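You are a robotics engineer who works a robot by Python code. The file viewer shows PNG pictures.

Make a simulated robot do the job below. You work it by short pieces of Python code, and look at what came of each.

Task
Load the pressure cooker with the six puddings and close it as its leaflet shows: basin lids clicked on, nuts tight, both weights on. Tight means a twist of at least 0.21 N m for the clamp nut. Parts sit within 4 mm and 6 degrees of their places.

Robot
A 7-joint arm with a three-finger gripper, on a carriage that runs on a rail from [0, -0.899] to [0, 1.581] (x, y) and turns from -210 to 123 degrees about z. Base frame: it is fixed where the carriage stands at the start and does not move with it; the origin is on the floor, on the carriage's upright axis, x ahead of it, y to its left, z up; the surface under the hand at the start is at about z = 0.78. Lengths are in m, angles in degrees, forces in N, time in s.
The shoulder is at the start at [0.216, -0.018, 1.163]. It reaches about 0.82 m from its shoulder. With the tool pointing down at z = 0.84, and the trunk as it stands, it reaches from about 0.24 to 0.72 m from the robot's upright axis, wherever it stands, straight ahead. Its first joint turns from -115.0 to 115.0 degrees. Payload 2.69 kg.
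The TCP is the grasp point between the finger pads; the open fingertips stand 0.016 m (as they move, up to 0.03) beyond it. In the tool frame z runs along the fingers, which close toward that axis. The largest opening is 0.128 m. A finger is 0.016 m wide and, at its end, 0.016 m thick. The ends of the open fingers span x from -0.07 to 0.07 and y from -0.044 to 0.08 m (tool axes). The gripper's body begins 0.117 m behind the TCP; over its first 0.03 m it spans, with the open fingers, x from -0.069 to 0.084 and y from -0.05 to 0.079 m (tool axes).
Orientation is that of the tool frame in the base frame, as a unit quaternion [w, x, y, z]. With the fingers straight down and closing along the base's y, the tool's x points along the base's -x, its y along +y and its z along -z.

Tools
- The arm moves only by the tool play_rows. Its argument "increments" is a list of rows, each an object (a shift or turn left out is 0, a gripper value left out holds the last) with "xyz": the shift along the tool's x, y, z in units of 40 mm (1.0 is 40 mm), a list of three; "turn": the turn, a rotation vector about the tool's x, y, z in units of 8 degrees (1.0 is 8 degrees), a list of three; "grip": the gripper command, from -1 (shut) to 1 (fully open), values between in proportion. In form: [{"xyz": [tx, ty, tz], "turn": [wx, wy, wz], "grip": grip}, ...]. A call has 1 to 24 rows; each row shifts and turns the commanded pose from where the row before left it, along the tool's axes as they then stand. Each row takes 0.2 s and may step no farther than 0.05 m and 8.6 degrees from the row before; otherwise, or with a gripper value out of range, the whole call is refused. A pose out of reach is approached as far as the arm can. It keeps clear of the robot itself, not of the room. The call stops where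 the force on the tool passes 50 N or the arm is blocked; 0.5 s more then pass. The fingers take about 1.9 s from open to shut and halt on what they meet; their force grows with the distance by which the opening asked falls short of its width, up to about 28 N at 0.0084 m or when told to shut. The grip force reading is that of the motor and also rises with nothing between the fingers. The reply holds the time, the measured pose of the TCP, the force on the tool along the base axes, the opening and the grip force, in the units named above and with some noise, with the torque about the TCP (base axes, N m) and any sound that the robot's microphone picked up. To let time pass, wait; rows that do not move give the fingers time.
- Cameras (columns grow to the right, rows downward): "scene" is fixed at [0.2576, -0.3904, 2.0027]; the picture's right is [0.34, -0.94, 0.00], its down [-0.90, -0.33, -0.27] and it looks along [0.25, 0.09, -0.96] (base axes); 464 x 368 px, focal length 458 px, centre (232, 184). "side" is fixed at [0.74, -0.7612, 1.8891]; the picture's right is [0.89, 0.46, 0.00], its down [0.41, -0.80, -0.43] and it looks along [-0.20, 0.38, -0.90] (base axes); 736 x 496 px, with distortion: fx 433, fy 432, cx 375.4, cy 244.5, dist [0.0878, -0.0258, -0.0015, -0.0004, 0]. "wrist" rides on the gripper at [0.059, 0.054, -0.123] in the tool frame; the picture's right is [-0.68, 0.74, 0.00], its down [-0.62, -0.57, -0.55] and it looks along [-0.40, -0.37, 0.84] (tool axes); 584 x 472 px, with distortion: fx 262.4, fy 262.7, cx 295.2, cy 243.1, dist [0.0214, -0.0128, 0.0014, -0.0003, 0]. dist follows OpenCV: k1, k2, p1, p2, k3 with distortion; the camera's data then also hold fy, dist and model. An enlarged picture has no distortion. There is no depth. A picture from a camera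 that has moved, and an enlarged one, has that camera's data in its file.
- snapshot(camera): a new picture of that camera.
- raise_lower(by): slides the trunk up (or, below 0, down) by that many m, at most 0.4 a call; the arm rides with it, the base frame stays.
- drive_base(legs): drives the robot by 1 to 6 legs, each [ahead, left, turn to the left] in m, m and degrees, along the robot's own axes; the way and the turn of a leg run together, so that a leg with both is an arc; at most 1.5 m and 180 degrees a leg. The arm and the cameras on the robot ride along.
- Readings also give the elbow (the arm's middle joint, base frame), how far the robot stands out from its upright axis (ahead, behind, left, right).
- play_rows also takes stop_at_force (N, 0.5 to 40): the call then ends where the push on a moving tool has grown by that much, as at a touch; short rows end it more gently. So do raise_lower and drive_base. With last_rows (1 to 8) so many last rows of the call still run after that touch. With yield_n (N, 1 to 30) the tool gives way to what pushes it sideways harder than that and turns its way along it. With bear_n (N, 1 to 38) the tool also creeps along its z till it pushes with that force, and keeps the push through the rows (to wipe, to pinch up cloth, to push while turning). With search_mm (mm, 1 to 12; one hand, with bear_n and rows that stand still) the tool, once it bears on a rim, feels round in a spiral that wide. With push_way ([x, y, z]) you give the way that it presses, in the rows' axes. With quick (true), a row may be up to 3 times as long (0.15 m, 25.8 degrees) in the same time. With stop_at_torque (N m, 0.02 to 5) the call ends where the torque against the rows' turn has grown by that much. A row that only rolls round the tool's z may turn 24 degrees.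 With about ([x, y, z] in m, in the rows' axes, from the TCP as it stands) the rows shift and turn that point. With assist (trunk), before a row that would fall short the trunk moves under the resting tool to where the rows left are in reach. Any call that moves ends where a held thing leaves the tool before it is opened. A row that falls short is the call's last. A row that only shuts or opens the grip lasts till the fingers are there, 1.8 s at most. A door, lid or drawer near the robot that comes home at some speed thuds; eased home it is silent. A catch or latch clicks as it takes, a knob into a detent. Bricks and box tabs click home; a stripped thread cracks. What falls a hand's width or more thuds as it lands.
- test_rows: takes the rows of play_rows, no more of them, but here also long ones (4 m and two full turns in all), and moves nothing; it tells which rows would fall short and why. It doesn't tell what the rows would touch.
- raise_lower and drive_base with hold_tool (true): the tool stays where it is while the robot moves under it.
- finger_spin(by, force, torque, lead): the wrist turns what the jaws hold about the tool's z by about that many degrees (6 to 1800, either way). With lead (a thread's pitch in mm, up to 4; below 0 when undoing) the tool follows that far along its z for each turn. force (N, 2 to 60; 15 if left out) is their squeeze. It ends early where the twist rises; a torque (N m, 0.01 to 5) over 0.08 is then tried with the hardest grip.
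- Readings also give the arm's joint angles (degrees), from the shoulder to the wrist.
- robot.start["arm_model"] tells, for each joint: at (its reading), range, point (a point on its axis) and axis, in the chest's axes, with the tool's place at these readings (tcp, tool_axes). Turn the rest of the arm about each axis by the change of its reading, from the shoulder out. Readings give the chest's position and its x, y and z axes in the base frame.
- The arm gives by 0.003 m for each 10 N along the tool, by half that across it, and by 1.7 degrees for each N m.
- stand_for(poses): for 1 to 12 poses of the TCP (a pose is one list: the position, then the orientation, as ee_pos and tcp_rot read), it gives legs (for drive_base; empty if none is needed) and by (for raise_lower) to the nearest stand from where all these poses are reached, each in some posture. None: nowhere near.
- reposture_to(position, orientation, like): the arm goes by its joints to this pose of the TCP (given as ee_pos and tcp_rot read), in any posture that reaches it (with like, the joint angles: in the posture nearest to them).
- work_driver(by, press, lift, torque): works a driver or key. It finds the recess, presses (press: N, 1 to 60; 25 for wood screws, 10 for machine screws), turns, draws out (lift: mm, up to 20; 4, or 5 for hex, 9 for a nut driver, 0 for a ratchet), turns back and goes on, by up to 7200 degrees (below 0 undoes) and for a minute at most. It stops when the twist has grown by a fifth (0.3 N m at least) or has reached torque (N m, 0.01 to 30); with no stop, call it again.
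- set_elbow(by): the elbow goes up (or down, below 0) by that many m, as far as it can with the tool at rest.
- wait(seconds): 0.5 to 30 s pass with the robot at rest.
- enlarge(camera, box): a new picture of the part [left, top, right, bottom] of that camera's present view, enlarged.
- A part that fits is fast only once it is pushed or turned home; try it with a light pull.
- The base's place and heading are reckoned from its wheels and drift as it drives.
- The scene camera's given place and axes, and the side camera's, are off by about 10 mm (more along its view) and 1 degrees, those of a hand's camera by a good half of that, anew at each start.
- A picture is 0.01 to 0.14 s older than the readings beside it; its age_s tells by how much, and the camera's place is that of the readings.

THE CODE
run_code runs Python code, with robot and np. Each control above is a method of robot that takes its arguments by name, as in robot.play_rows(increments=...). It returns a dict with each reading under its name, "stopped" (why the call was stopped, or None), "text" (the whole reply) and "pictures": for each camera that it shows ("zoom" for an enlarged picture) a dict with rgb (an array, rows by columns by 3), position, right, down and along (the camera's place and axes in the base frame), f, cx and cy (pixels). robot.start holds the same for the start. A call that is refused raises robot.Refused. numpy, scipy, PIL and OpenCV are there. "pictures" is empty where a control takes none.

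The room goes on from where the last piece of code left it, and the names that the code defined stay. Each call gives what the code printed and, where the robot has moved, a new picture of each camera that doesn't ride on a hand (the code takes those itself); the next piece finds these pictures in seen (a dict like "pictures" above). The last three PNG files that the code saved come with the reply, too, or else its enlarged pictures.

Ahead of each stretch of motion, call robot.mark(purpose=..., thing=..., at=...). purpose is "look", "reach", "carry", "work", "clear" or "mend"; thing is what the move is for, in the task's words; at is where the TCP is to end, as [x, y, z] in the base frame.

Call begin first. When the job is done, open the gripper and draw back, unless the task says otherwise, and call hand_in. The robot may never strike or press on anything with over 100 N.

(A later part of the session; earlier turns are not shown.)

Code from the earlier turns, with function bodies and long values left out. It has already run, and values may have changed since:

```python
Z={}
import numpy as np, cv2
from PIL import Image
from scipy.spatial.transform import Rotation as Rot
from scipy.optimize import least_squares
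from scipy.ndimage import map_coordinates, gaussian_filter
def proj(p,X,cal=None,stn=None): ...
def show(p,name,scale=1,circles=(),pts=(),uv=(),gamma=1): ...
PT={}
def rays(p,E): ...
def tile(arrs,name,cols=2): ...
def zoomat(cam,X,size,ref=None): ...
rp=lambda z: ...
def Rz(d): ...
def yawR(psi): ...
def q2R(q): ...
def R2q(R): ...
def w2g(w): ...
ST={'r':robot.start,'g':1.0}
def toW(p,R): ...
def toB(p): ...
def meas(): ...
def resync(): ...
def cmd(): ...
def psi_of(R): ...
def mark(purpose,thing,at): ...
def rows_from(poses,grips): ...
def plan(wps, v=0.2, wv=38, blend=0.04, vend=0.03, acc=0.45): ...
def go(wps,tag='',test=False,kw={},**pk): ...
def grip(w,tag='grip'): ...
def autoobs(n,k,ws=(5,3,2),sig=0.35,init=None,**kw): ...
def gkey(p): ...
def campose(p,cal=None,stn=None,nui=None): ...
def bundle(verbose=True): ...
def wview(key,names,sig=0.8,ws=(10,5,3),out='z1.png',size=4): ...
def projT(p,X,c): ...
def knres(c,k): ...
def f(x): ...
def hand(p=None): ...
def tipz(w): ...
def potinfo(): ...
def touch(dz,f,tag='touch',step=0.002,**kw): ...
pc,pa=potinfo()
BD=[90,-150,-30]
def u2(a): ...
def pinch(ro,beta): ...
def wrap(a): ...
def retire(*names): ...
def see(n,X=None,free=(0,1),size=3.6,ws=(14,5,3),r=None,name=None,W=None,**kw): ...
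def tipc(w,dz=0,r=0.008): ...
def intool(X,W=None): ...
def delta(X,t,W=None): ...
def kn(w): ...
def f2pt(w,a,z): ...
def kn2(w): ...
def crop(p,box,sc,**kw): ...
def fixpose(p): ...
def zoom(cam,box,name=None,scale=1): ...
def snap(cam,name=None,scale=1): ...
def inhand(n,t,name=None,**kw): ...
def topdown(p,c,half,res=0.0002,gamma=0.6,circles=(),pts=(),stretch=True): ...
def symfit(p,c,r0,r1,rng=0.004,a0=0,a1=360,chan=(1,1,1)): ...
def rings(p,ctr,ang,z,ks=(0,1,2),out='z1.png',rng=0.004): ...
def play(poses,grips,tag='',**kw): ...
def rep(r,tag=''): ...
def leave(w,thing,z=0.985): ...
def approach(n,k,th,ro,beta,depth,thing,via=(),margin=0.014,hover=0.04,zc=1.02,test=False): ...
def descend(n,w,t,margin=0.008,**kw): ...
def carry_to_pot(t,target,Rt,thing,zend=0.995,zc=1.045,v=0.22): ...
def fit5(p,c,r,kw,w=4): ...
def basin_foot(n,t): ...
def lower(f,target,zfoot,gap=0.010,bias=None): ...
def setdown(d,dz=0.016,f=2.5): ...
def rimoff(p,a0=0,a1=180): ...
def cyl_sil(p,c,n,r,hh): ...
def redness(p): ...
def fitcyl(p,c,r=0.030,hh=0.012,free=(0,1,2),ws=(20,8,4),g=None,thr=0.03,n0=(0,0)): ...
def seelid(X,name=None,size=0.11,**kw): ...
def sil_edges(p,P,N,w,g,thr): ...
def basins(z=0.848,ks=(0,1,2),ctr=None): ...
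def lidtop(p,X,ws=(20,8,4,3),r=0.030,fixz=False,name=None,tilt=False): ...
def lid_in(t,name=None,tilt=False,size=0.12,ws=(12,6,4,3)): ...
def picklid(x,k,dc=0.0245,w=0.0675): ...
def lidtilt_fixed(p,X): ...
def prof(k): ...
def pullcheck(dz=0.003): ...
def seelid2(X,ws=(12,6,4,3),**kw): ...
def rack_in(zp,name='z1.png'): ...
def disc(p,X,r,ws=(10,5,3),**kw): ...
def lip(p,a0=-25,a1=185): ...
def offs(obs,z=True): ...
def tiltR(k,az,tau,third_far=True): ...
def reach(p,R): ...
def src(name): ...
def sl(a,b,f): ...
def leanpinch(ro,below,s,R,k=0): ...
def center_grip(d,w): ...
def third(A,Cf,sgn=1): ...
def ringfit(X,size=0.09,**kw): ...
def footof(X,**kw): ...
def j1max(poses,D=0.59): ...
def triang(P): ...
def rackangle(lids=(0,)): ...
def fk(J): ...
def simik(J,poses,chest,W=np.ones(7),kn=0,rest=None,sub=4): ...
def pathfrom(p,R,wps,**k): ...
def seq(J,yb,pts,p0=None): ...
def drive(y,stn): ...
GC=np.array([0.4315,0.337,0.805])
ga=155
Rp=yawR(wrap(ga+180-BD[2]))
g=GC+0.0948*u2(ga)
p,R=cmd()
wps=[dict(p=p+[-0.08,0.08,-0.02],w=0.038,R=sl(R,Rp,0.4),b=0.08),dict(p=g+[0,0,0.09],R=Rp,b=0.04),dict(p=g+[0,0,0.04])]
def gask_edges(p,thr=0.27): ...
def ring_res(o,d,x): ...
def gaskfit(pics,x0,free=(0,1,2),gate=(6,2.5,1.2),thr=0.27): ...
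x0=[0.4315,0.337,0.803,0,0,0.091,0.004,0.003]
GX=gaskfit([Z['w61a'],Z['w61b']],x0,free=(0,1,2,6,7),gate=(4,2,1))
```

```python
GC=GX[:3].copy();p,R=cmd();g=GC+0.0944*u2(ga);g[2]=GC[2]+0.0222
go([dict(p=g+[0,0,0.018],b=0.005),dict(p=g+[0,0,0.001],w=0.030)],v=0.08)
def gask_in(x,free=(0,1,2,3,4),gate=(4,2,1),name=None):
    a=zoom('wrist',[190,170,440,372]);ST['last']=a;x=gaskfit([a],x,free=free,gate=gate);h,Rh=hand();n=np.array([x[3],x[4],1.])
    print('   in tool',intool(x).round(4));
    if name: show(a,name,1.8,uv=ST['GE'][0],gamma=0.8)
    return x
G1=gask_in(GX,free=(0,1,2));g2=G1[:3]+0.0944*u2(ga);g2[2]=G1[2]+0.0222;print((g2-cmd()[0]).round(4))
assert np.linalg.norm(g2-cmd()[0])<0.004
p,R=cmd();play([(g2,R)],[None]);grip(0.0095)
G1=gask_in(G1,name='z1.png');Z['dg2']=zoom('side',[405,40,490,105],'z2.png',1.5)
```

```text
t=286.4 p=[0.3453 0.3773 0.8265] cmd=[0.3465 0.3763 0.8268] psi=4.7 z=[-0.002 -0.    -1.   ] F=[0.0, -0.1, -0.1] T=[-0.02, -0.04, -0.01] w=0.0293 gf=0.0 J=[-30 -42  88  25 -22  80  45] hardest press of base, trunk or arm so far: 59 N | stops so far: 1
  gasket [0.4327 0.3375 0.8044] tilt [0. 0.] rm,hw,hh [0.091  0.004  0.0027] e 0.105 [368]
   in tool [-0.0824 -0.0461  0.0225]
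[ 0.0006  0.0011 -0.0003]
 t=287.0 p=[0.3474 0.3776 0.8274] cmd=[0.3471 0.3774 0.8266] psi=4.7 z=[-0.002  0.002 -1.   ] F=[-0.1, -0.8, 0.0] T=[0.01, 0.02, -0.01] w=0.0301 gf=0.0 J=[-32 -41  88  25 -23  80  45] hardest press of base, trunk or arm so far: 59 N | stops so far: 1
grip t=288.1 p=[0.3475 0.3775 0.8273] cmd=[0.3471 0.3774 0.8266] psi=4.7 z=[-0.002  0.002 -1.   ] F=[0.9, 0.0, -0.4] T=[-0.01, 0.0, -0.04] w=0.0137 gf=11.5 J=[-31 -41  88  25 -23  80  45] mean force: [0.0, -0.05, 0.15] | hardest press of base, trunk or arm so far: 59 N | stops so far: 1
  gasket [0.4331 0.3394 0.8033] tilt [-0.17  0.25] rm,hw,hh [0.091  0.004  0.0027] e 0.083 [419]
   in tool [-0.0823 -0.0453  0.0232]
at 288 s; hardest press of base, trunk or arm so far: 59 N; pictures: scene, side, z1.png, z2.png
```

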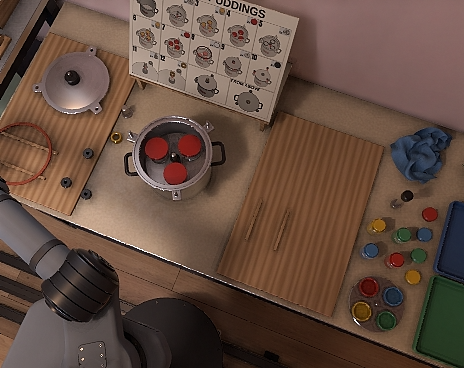

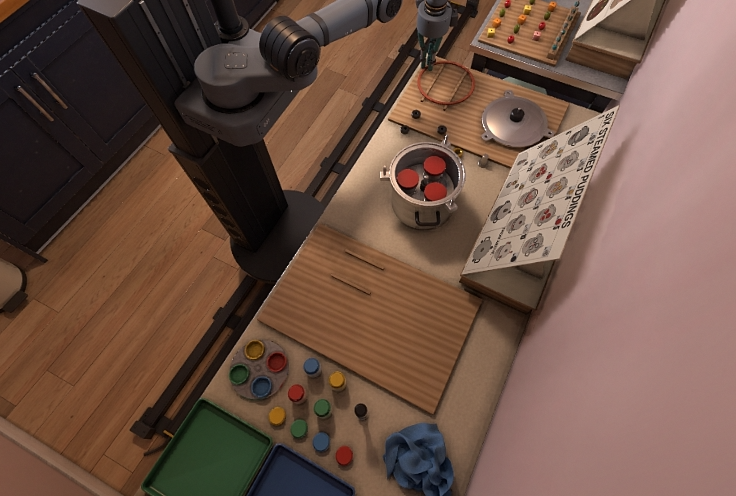

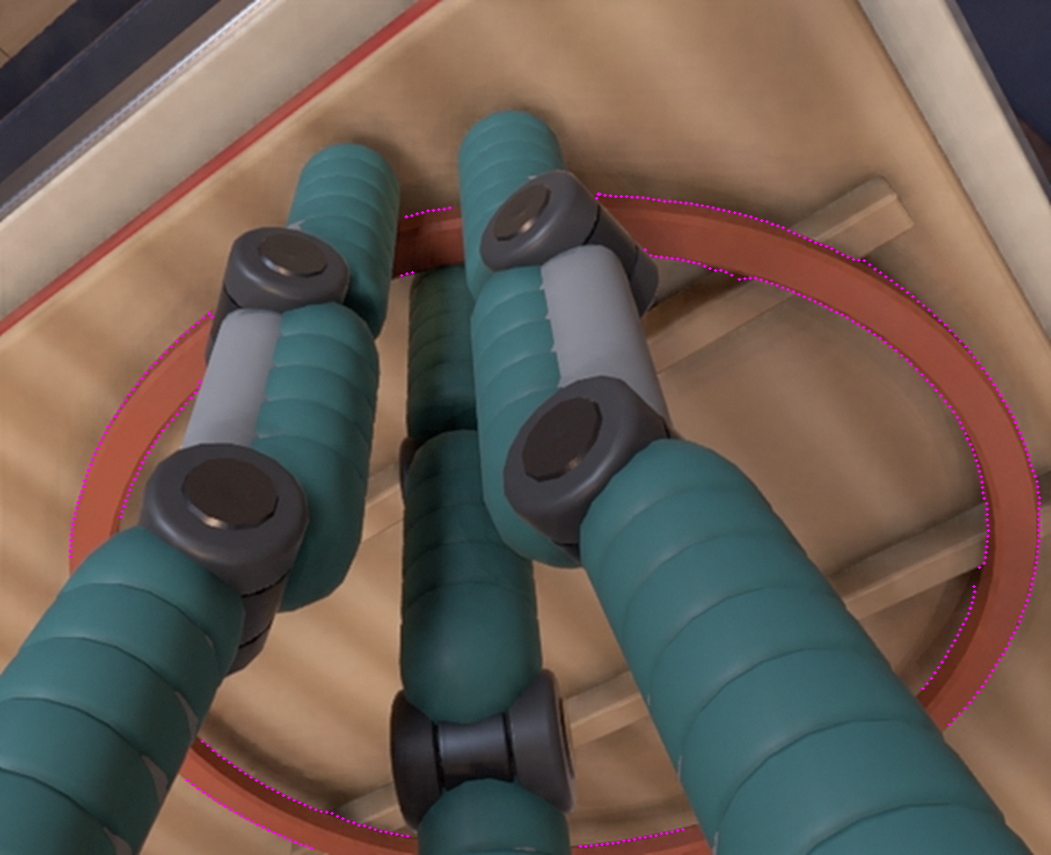

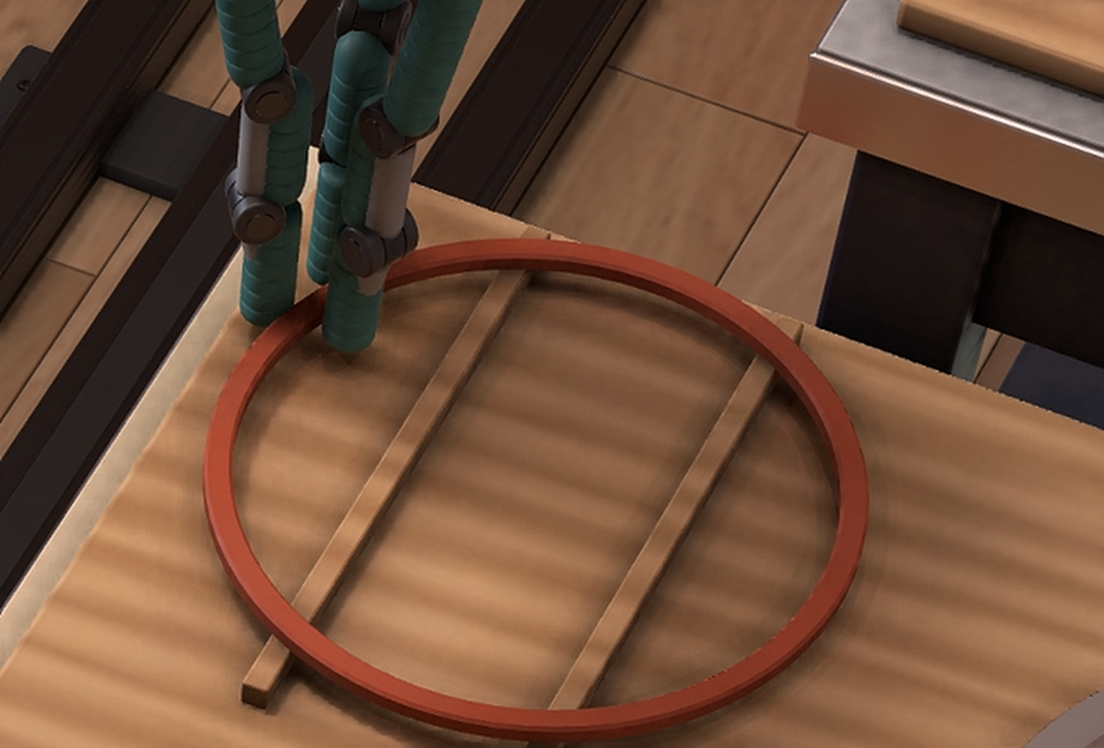

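```python
Rt=yawR(wrap(148.4+180-BD[2]));tG=intool(G1);tp=np.array([*pc[:2],0.941])-Rt.apply(tG);mark('carry','gasket',tp)
p,R=cmd();go([dict(p=p+[0,0,0.03])],v=0.08,vend=0.05)
G2=G1.copy();G2[2]+=0.03;G2=gask_in(G2,gate=(8,4,2,1),name='z1.png')
```

```text
t=289.2 p=[0.348  0.3776 0.8574] cmd=[0.3471 0.3774 0.8566] psi=4.7 z=[-0.002  0.002 -1.   ] F=[0.3, 0.2, -0.2] T=[0.0, 0.04, 0.02] w=0.0137 gf=11.6 J=[-30 -43  83  27 -24  83  44] hardest press of base, trunk or arm so far: 59 N | stops so far: 1
  gasket [0.4332 0.3397 0.832 ] tilt [ 0.67 -0.13] rm,hw,hh [0.091  0.004  0.0027] e 0.083 [423]
   in tool [-0.0825 -0.045   0.0246]
at 289 s; hardest press of base, trunk or arm so far: 59 N; pictures: scene, side, z1.png
```

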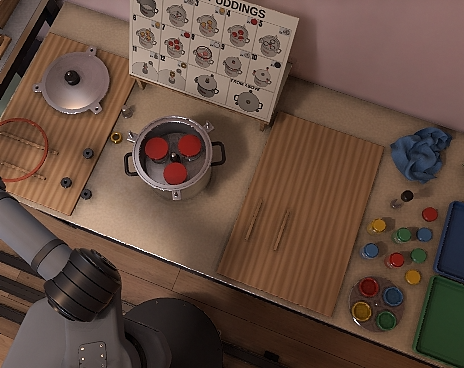

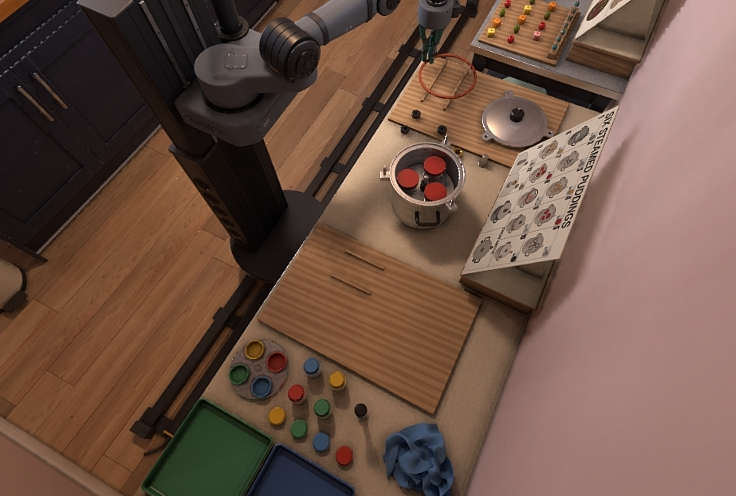

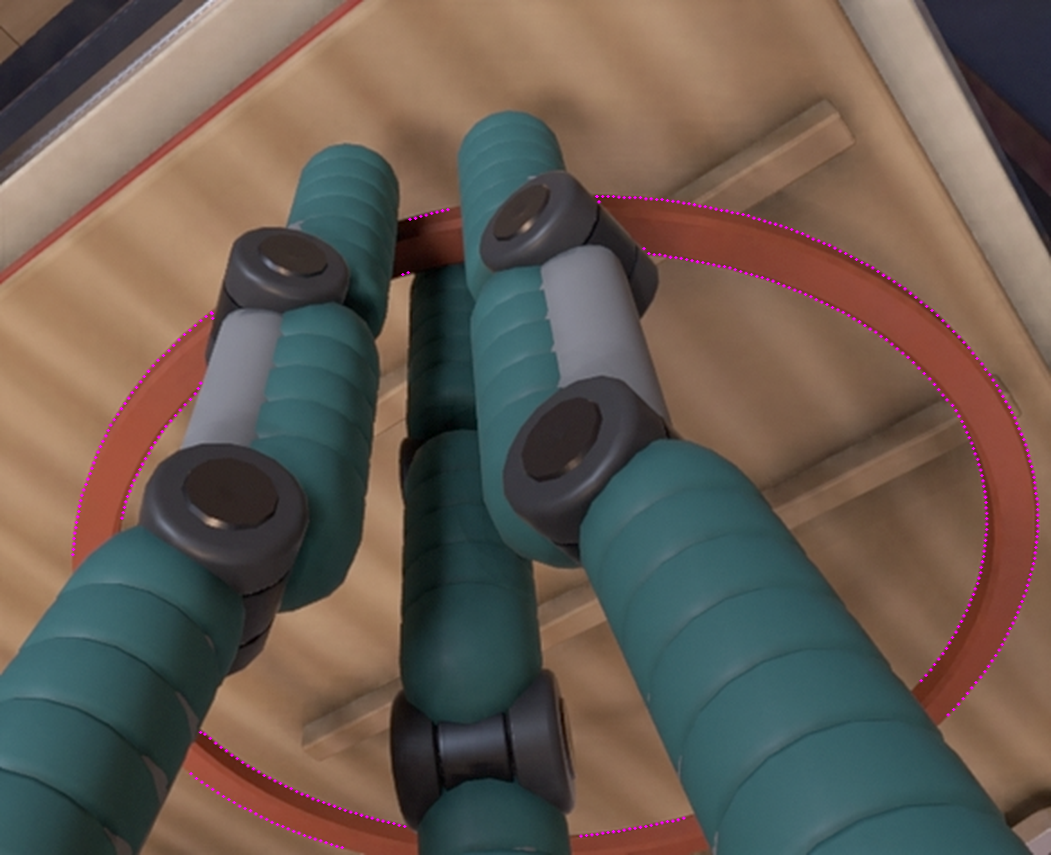

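```python
tG=intool(G2);h,Rh=hand();nG=Rh.inv().apply([G2[3],G2[4],1.])
Rt=Rot.from_rotvec(np.radians(2.2)*u2(-31.6+90))*yawR(wrap(148.4+180-BD[2]))
tp=np.array([*pc[:2],0.958])-Rt.apply(tG);p,R=cmd()
wps=[dict(p=p+[0.005,-0.02,0.10],b=0.05),dict(p=[0.40,0.20,1.035],b=0.08),dict(p=[*tp[:2],1.03],R=Rt,b=0.025),dict(p=tp)]
o=simik(ST['r']['joint angles'],plan(wps,v=0.18)[0],np.array(ST['r']['chest position']));print(o[-1].round(),o[:,0].max());go(wps,test=True)
go(wps,v=0.18)
def gpred():
    h,Rh=hand();n=Rh.apply(nG);return np.r_[h+Rh.apply(tG),n[:2]/n[2],GX[5:]]
G3=gask_in(gpred(),name='z1.png')
Z['d61']=zoom('side',[385,135,475,225]);show(Z['d61'],'z2.png',1.5,gamma=0.7)
```

```text
[ 59. -97.  44.  80. -16.  66.  20.] 58.883891603650575
17 rows; every row is in reach
 t=293.2 p=[ 0.4766 -0.0573  0.9848] cmd=[ 0.4746 -0.0573  0.9862] psi=-1.7 z=[-0.034  0.022 -0.999] F=[-0.1, 0.2, -0.7] T=[0.04, 0.01, 0.01] w=0.0137 gf=11.1 J=[ 61 -99  45  78 -16  67  20] hardest press of base, trunk or arm so far: 59 N | stops so far: 1
  gasket [ 0.5549 -0.1039  0.9571] tilt [ 3.26 -1.76] rm,hw,hh [0.091  0.004  0.0027] e 0.12 [386]
   in tool [-0.0824 -0.0448  0.0255]
at 293 s; hardest press of base, trunk or arm so far: 59 N; pictures: scene, side, z1.png, z2.png
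```

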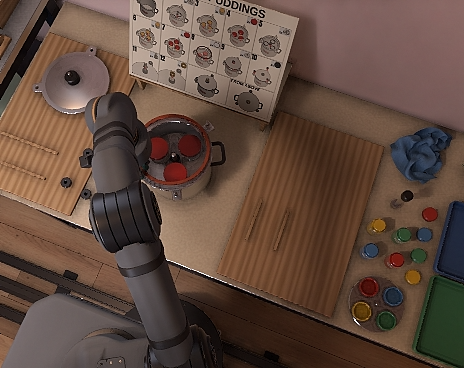

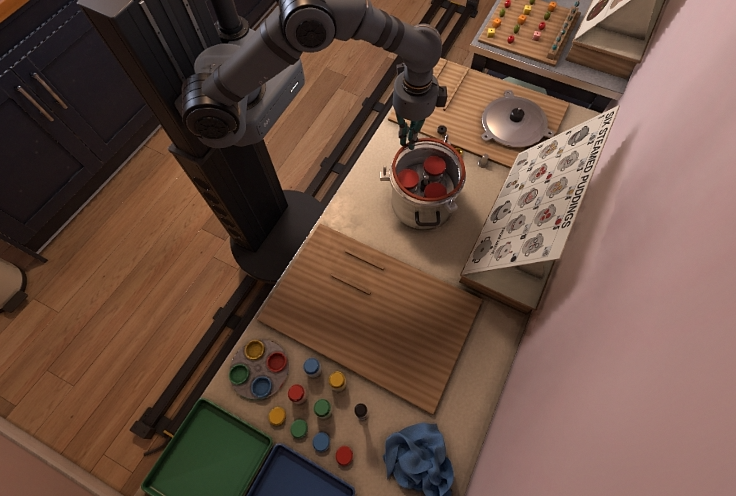

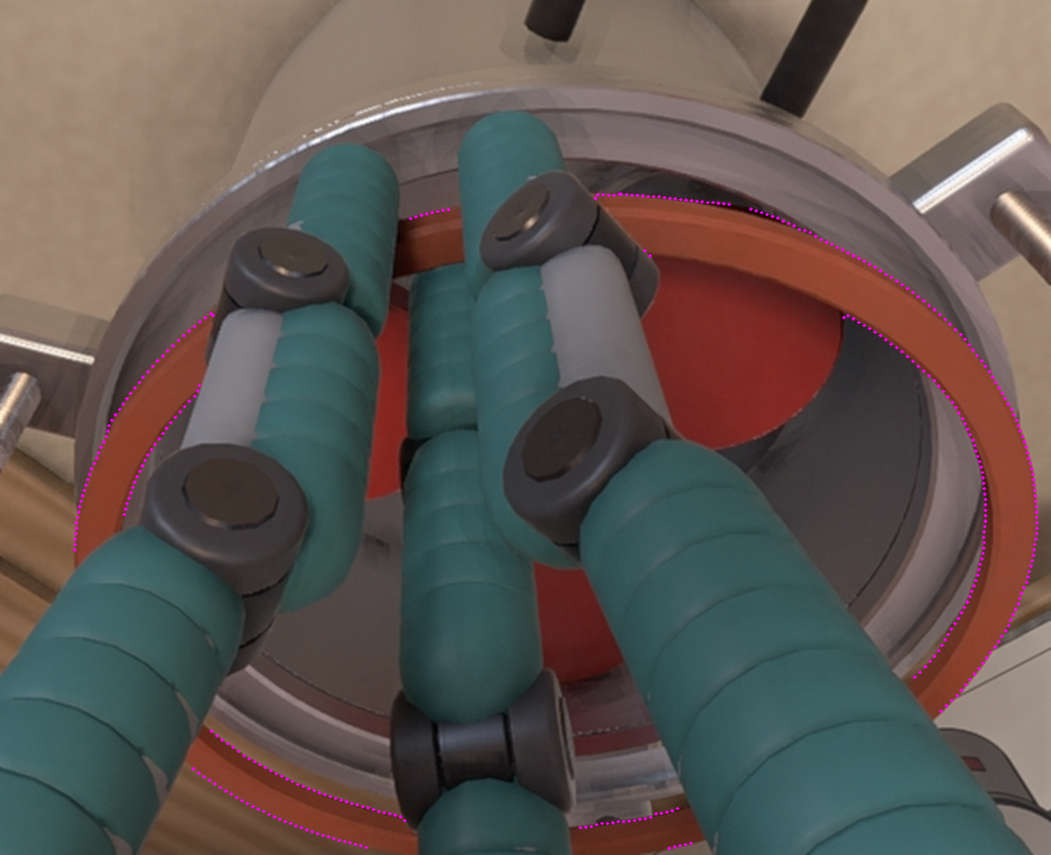

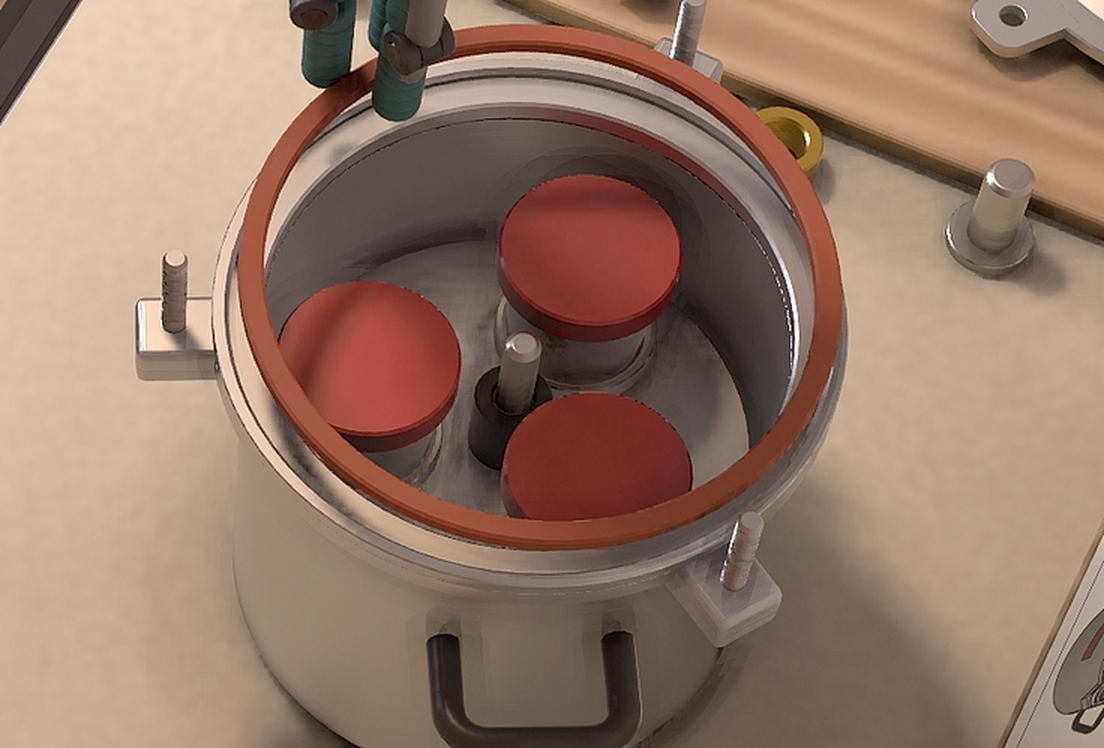

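```python
Z['w62']=zoom('wrist',[140,150,470,400]);Z['w62a']=zoom('wrist',[400,185,500,265]);Z['w62c']=zoom('wrist',[130,215,230,295])
def potov(p,c,name,sc=2,extra=()):
    return show(p,name,sc,circles=[[*c[:2],c[2],0.0965],[*c[:2],c[2],0.1015],[*c[:2],c[2]-0.004,0.086]]+list(extra),gamma=0.7,pts=[[*(c[:2]+0.1135*u2(pa+120*k)[:2]),c[2]+0.033] for k in range(3)])
potov(Z['w62'],np.array([*pc[:2],0.934]),'z1.png')
potov(Z['d50'],np.array([0.5563,-0.1065,0.934]),'z2.png',1.6)
tile([potov(Z['w62a'],np.array([*pc[:2],0.934]),None,1),potov(Z['w62c'],np.array([*pc[:2],0.934]),None,1)],'z3.png')
```

```text
at 293 s; hardest press of base, trunk or arm so far: 59 N; pictures: z1.png, z2.png, z3.png
```

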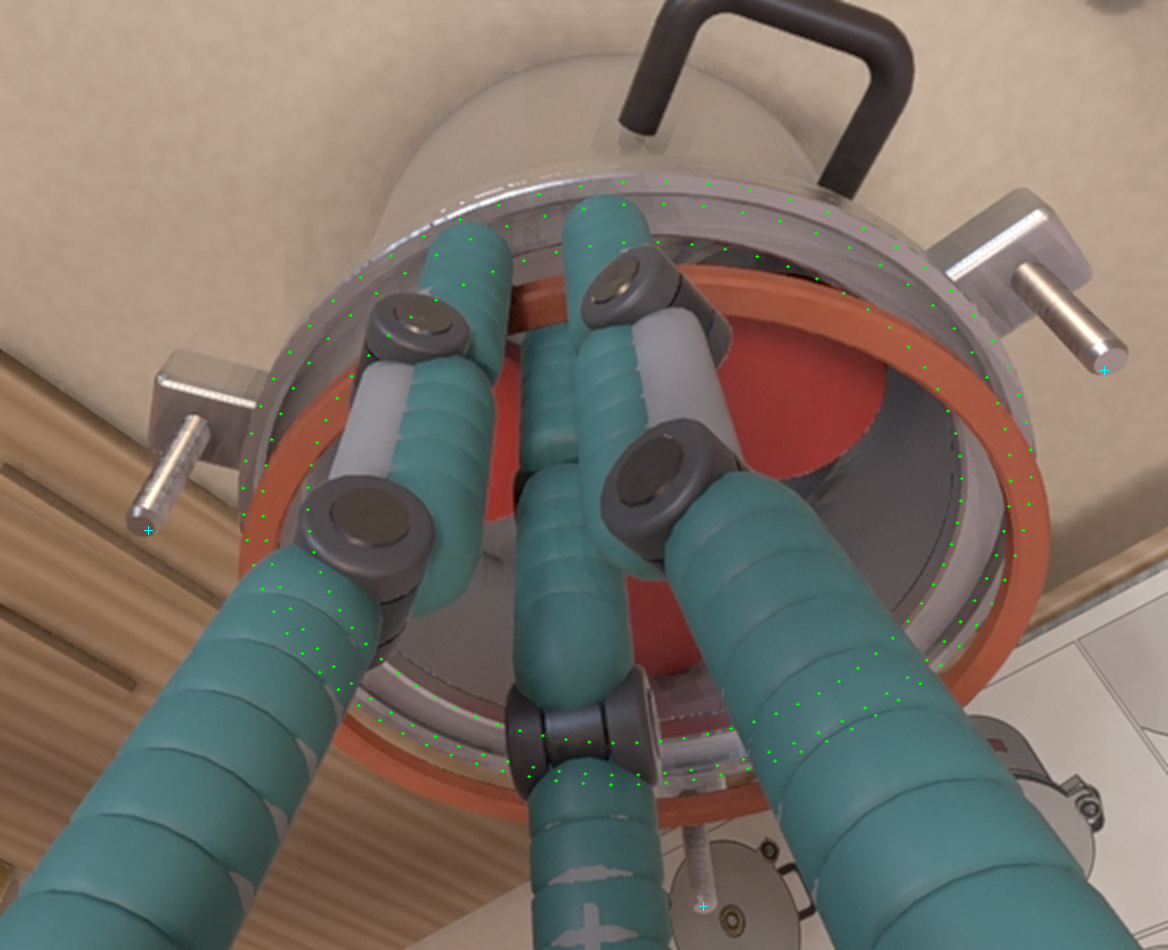

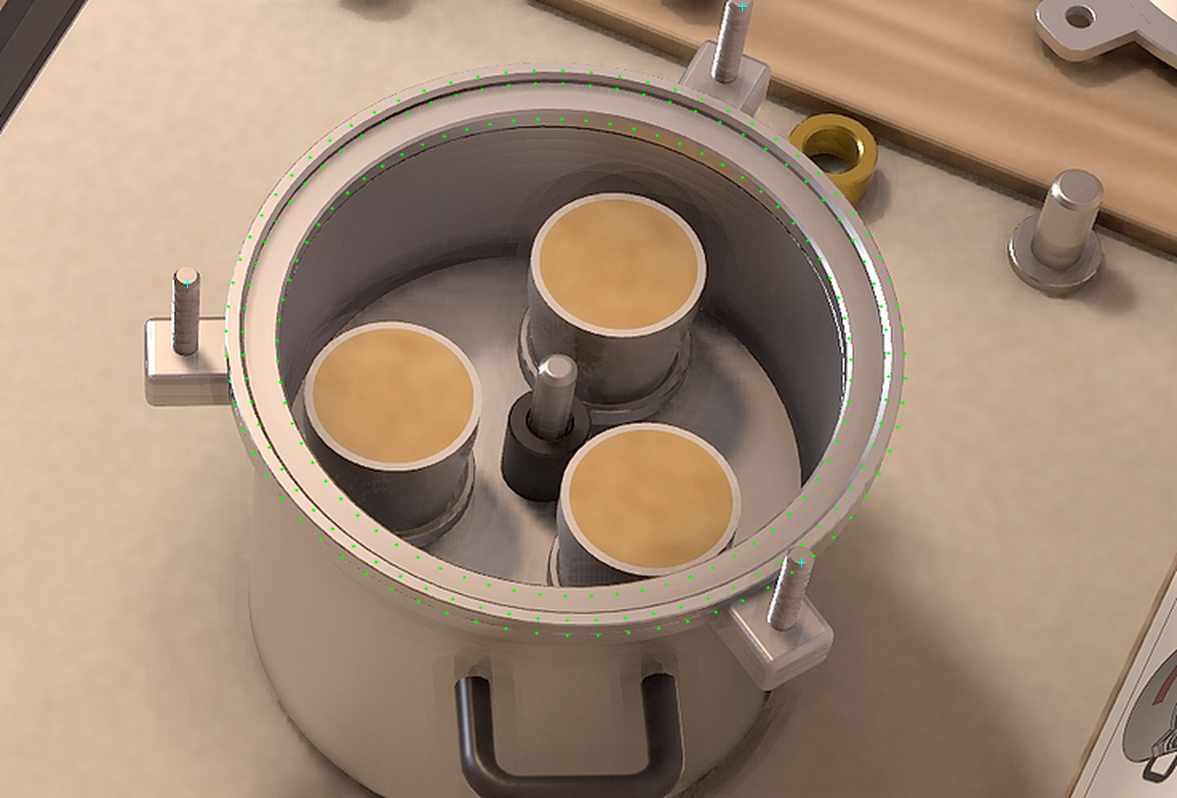

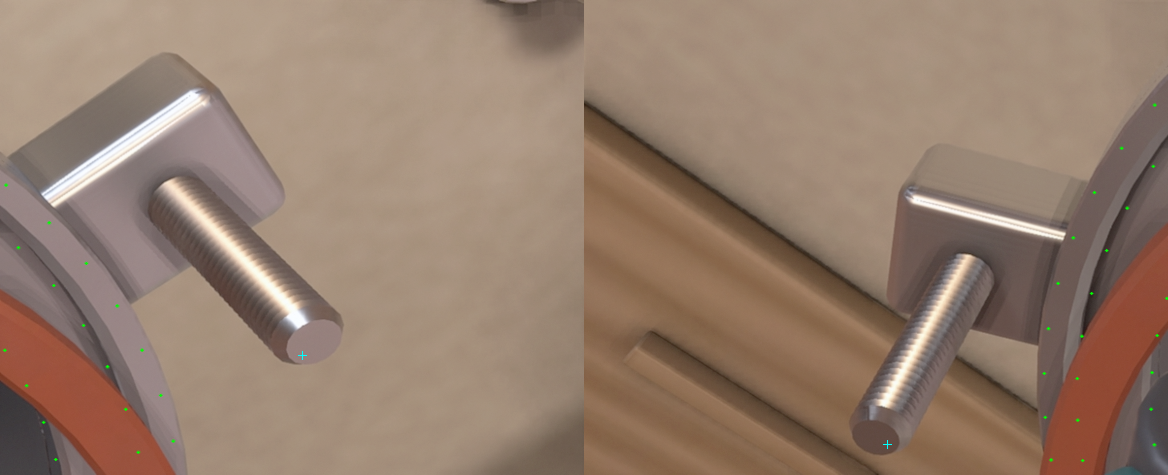

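```python
SP=lambda k,c=pc: np.array([*(c[:2]+0.1135*u2(pa+120*k)[:2]),0.967])
dW=offs([(Z['w62a'],SP(1),314,341,1),(Z['w62c'],SP(2),875-584,437,1),(Z['w62'],SP(0),704,906,2)])
PW=np.array([*pc[:2],0.967])+dW;print('pot in wrist frame',PW.round(4))
dS=offs([(Z['d50'],SP(2),186,275,1.6),(Z['d50'],SP(0),800,554,1.6),(Z['d50'],SP(1),740,3,1.6)],z=False);PS=np.array([*pc[:2],0.967])+dS*[1,1,0];print('side',PS.round(4))
# radial profiles of the rim in three views
def radial(p,c,z,angs,r0=0.08,r1=0.108):
    rs=np.arange(r0,r1,0.0001);rows=[]
    for a in angs:
        q=proj(p,np.c_[c[0]+rs*np.cos(np.radians(a)),c[1]+rs*np.sin(np.radians(a)),np.full(len(rs),z)])
        rows.append(cv2.remap(p['rgb'],q[None,:,0].astype(np.float32),q[None,:,1].astype(np.float32),cv2.INTER_CUBIC)[0])
    a=(255*(np.array(rows)/255.)**0.7).astype(np.uint8);a=cv2.resize(a,None,fx=1.5,fy=2)
    for r in(0.085,0.09,0.095,0.10,0.105): a[::8,int((r-r0)/0.0001*1.5)]=(0,255,0)
    return a
angs=np.arange(0,360,1)
Image.fromarray(np.hstack([radial(Z['d50'],PS,z,angs) for z in(0.934,0.937,0.940)])).save('z1.png')
```

```text
offs [-2.2  1.7  1.6] [ 0.2  1.  -0.2 -1.1 -0.2  0.   0.2]
pot in wrist frame [ 0.5528 -0.1024  0.9686]
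 offs [ 0.1 -0.5  0. ] [-0.   0.8 -0.2  0.9  0.2 -2.   0. ]
side [ 0.555  -0.1046  0.967 ]
at 293 s; hardest press of base, trunk or arm so far: 59 N; pictures: z1.png
```

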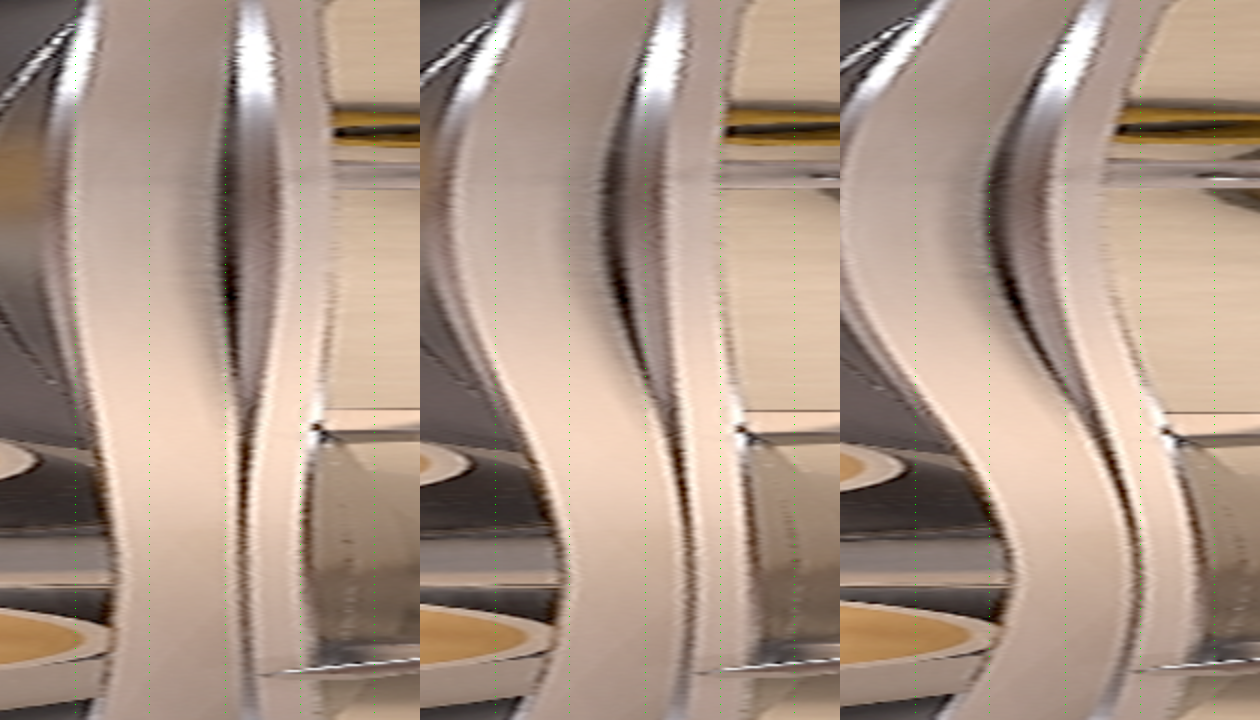

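```python
p,R=cmd();d=PW[:2]-G3[:2]
go([dict(p=p+[*d,-0.009])],v=0.05)
def gask_in2():
    global tG,nG
    x=gask_in(gpred(),gate=(3,1.5,0.8));tG=intool(x);nG=hand()[1].inv().apply([x[3],x[4],1.]);return x
tG=intool(G3+[*d,-0.009,0,0,0,0,0]);nG=R.inv().apply([G3[3],G3[4],1.])
G4=gask_in2()
Z['w63a']=zoom('wrist',[420,195,520,275]);Z['w63c']=zoom('wrist',[120,225,220,305]);Z['w63b']=zoom('wrist',[290,350,390,430])
tile([show(Z['w63'+s],None,1,pts=[SP(k)+dW],gamma=0.7) for s,k in(('a',1),('c',2),('b',0))],'z1.png')
Z['d63']=zoom('side',[385,135,475,225]);Gs=gaskfit([Z['d63']],G4-[*dW,0,0,0,0,0],free=(0,1),gate=(4,2,1),thr=0.25);print('side offset',(Gs[:2]-PS[:2]).round(4))
show(Z['d63'],'z2.png',1.5,gamma=0.7,uv=ST['GE'][0])
```

```text
t=294.1 p=[ 0.4731 -0.0559  0.977 ] cmd=[ 0.4725 -0.0559  0.9772] psi=-1.6 z=[-0.034  0.022 -0.999] F=[0.3, -0.3, 0.2] T=[0.03, 0.06, 0.0] w=0.0137 gf=11.7 J=[  61 -100   46   79  -15   66   21] hardest press of base, trunk or arm so far: 59 N | stops so far: 1
  gasket [ 0.5527 -0.1024  0.9482] tilt [ 3.22 -1.79] rm,hw,hh [0.091  0.004  0.0027] e 0.086 [387]
   in tool [-0.0824 -0.0448  0.0254]
  gasket [ 0.5535 -0.103   0.9465] tilt [ 3.22 -1.79] rm,hw,hh [0.091  0.004  0.0027] e 0.162 [571]
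side offset [-0.0015  0.0017]
at 294 s; hardest press of base, trunk or arm so far: 59 N; pictures: scene, side, z1.png, z2.png
```

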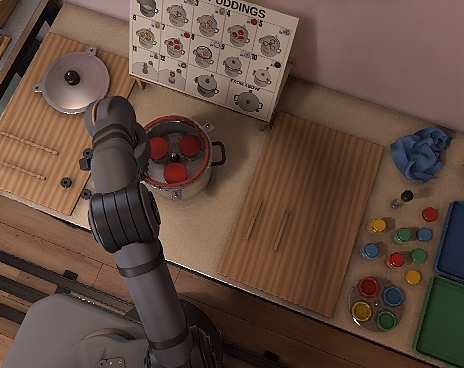

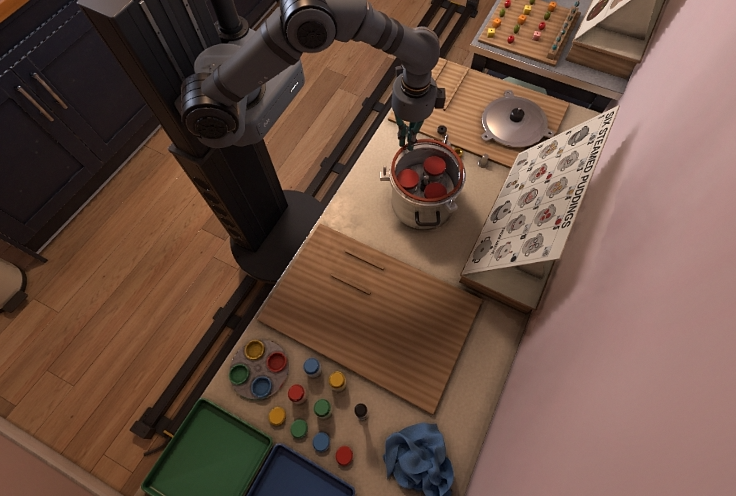

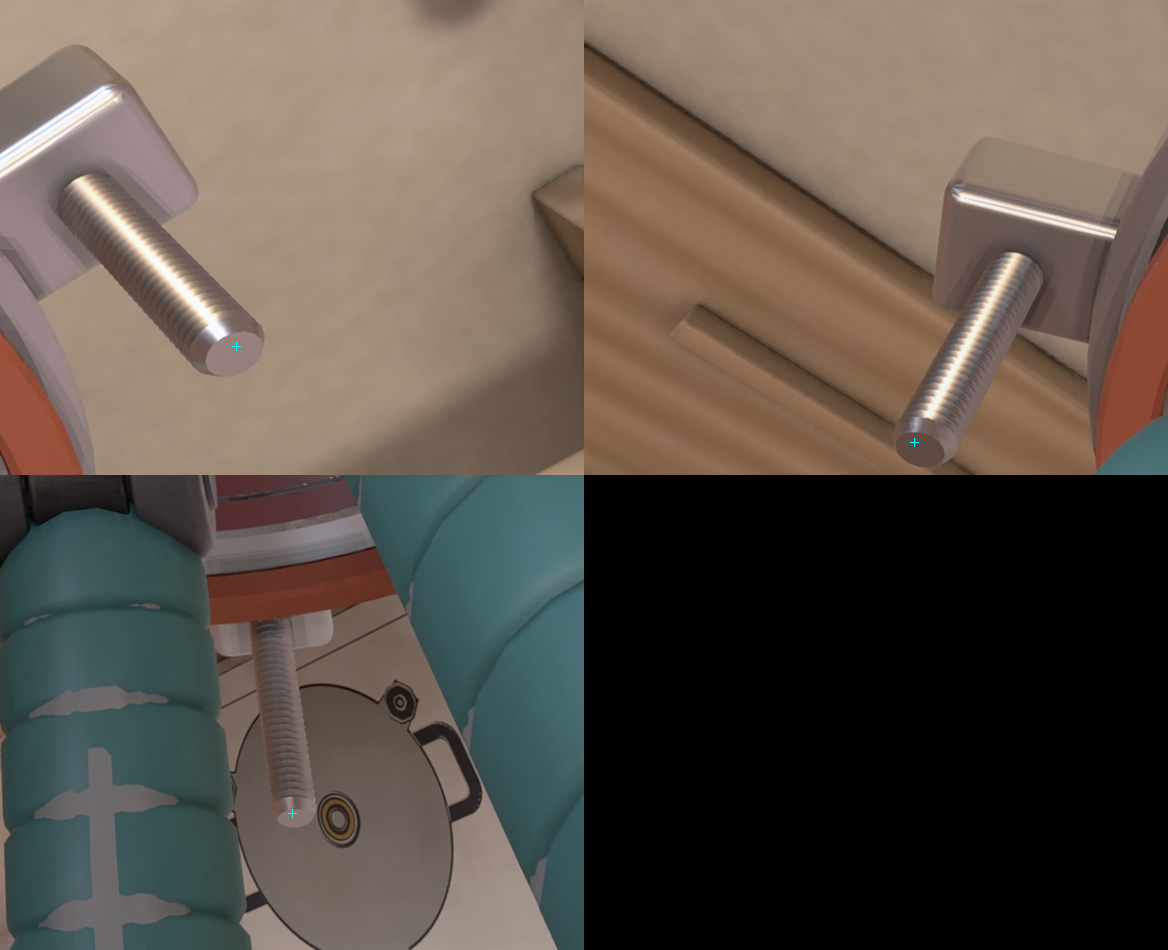

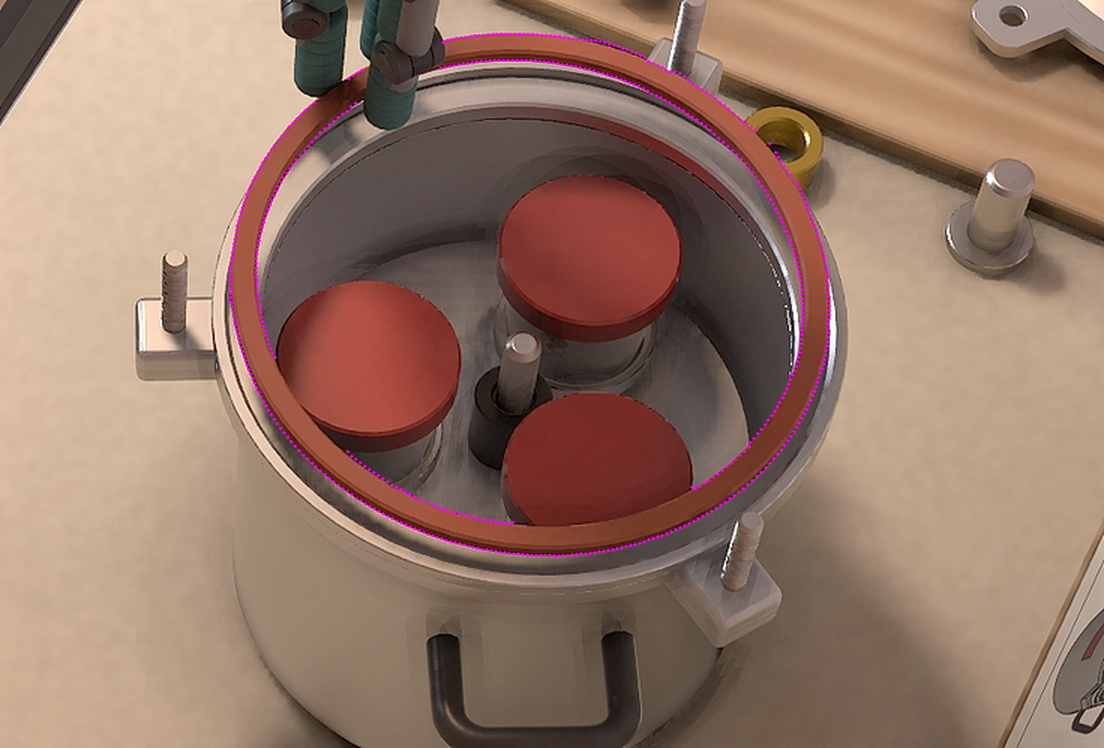

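```python
dW=offs([(Z['w63a'],SP(1),235,354,1),(Z['w63c'],SP(2),920-584,449,1),(Z['w63b'],SP(0),294,818-475,1)])
PW=np.array([*pc[:2],0.967])+dW;e1=PW[:2]-G4[:2]
Gs=gaskfit([Z['d63']],G4-[*dW,0,0,0,0,0],free=(0,1),gate=(4,2,1),thr=0.25);e2=PS[:2]-Gs[:2];print(e1.round(4),e2.round(4))
e=(e1+e2)/2
r=setdown(e,dz=0.0141,f=2.5)
G5=gask_in2()
Z['d64']=zoom('side',[385,135,475,225]);show(Z['d64'],'z1.png',1.5,gamma=0.7);show(ST['last'],'z2.png',1.8,gamma=0.7)
```

```text
offs [-1.   1.1  1.6] [ 0.5  1.1 -0.6 -0.3  0.1 -1.3  0.2]
  gasket [ 0.5535 -0.103   0.9466] tilt [ 3.22 -1.79] rm,hw,hh [0.091  0.004  0.0027] e 0.165 [571]
[ 0.0012 -0.0006] [ 0.0015 -0.0016]
touch t=295.9 p=[ 0.4743 -0.055   0.9629] cmd=[ 0.4739 -0.057   0.9632] psi=-1.6 z=[-0.03   0.022 -0.999] F=[-0.1, 0.6, -0.8] T=[-0.05, -0.02, 0.01] w=0.0137 gf=10.8 J=[  62 -100   48   79  -15   63   21] hardest press of base, trunk or arm so far: 59 N | stops so far: 1
  gasket [ 0.5541 -0.1038  0.9372] tilt [ 1.64 -0.85] rm,hw,hh [0.091  0.004  0.0027] e 0.075 [385]
   in tool [-0.0823 -0.0449  0.0224]
at 296 s; hardest press of base, trunk or arm so far: 59 N; pictures: scene, side, z1.png, z2.png
```

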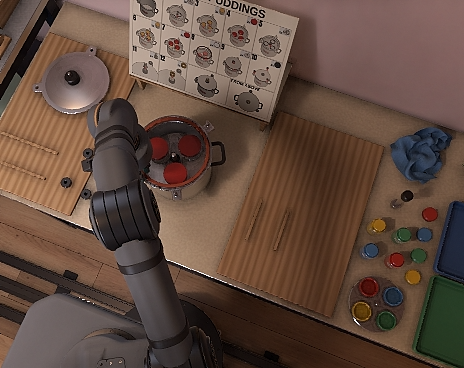

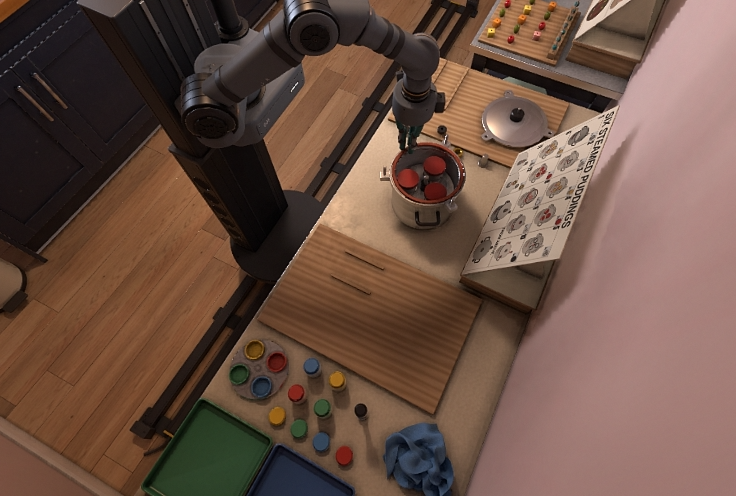

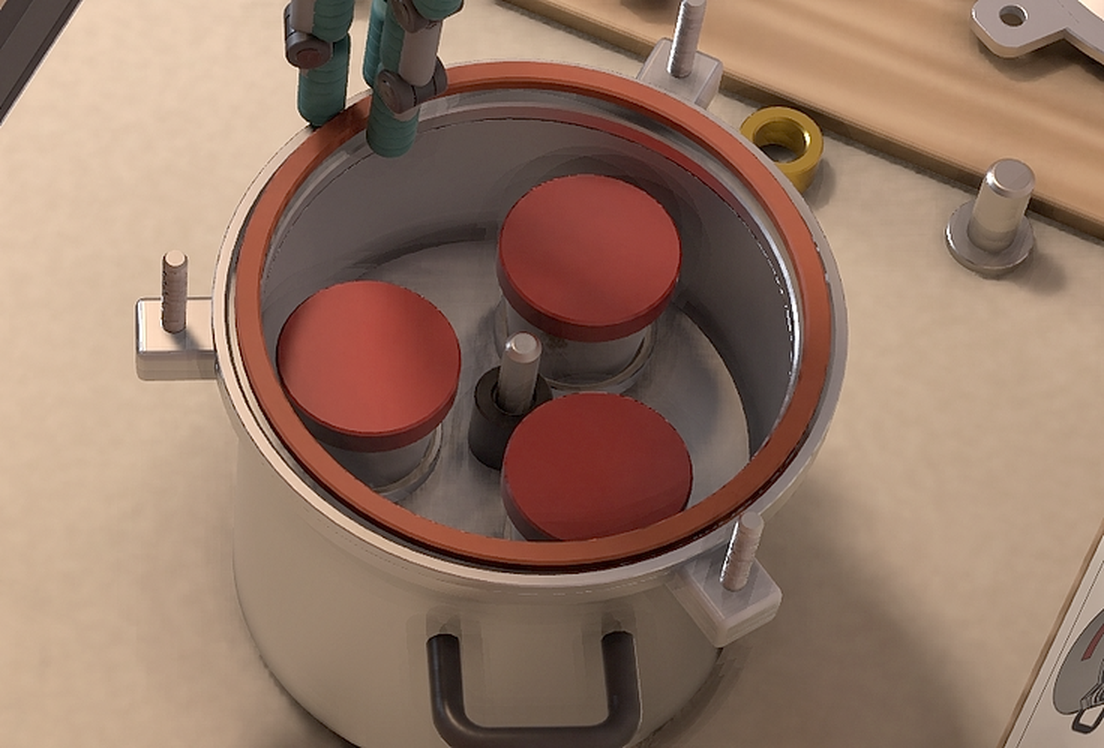

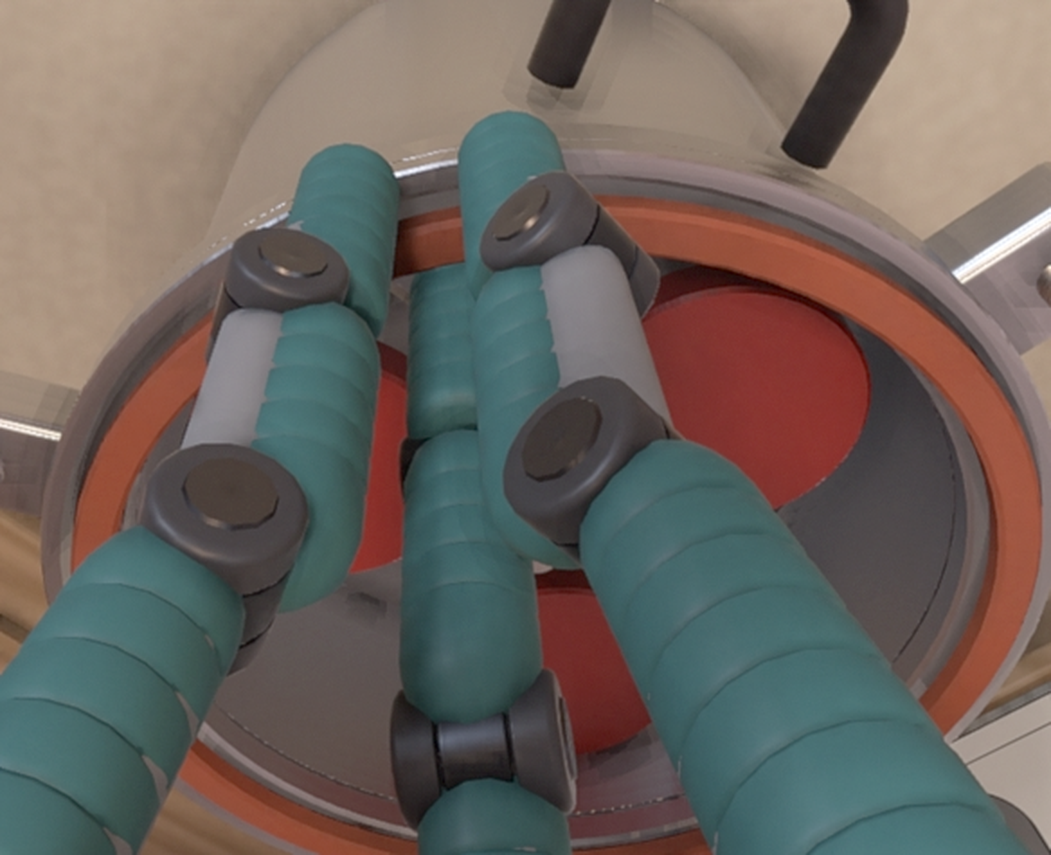

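```python
p,R=cmd();mark('clear','gasket',[*p[:2],1.02]);grip(0.026)
go([dict(p=[*p[:2],1.02],R=yawR(psi_of(R)))],v=0.13,vend=0.1)
Z['w64']=zoom('wrist',[170,110,450,340]);G6=gaskfit([Z['w64']],[*PW[:2],0.935,0,0,*GX[5:]],free=(0,1,2,3,4),gate=(3,1.5,0.8))
Z['d65']=zoom('side',[385,135,475,225]);Gs=gaskfit([Z['d65']],[*PS[:2],0.934,0,0,*GX[5:]],free=(0,1,3,4),gate=(3,1.5,0.8),thr=0.25);print((Gs[:2]-PS[:2]).round(4))
show(Z['d65'],'z1.png',1.5,gamma=0.7);show(Z['w64'],'z2.png',1.8,gamma=0.7)
```

```text
grip t=296.7 p=[ 0.4742 -0.0551  0.9629] cmd=[ 0.4739 -0.057   0.9632] psi=-1.6 z=[-0.03   0.022 -0.999] F=[-0.2, 1.4, 0.5] T=[0.01, 0.04, -0.03] w=0.0263 gf=0.0 J=[  62 -100   48   79  -14   63   21] mean force: [-0.02, 0.12, 0.17] | hardest press of base, trunk or arm so far: 59 N | stops so far: 1
 t=297.8 p=[ 0.4742 -0.0546  1.0187] cmd=[ 0.4739 -0.057   1.02  ] psi=-1.7 z=[-0.002  0.002 -1.   ] F=[-0.1, 0.0, 0.1] T=[-0.04, -0.01, 0.02] w=0.0263 gf=0.0 J=[ 59 -98  40  79 -20  71  22] hardest press of base, trunk or arm so far: 59 N | stops so far: 1
  gasket [ 0.5551 -0.104   0.9346] tilt [0.01 0.24] rm,hw,hh [0.091  0.004  0.0027] e 0.169 [326]
  gasket [ 0.5557 -0.1032  0.934 ] tilt [0.76 0.06] rm,hw,hh [0.091  0.004  0.0027] e 0.143 [596]
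[0.0007 0.0015]
at 298 s; hardest press of base, trunk or arm so far: 59 N; pictures: scene, side, z1.png, z2.png
```

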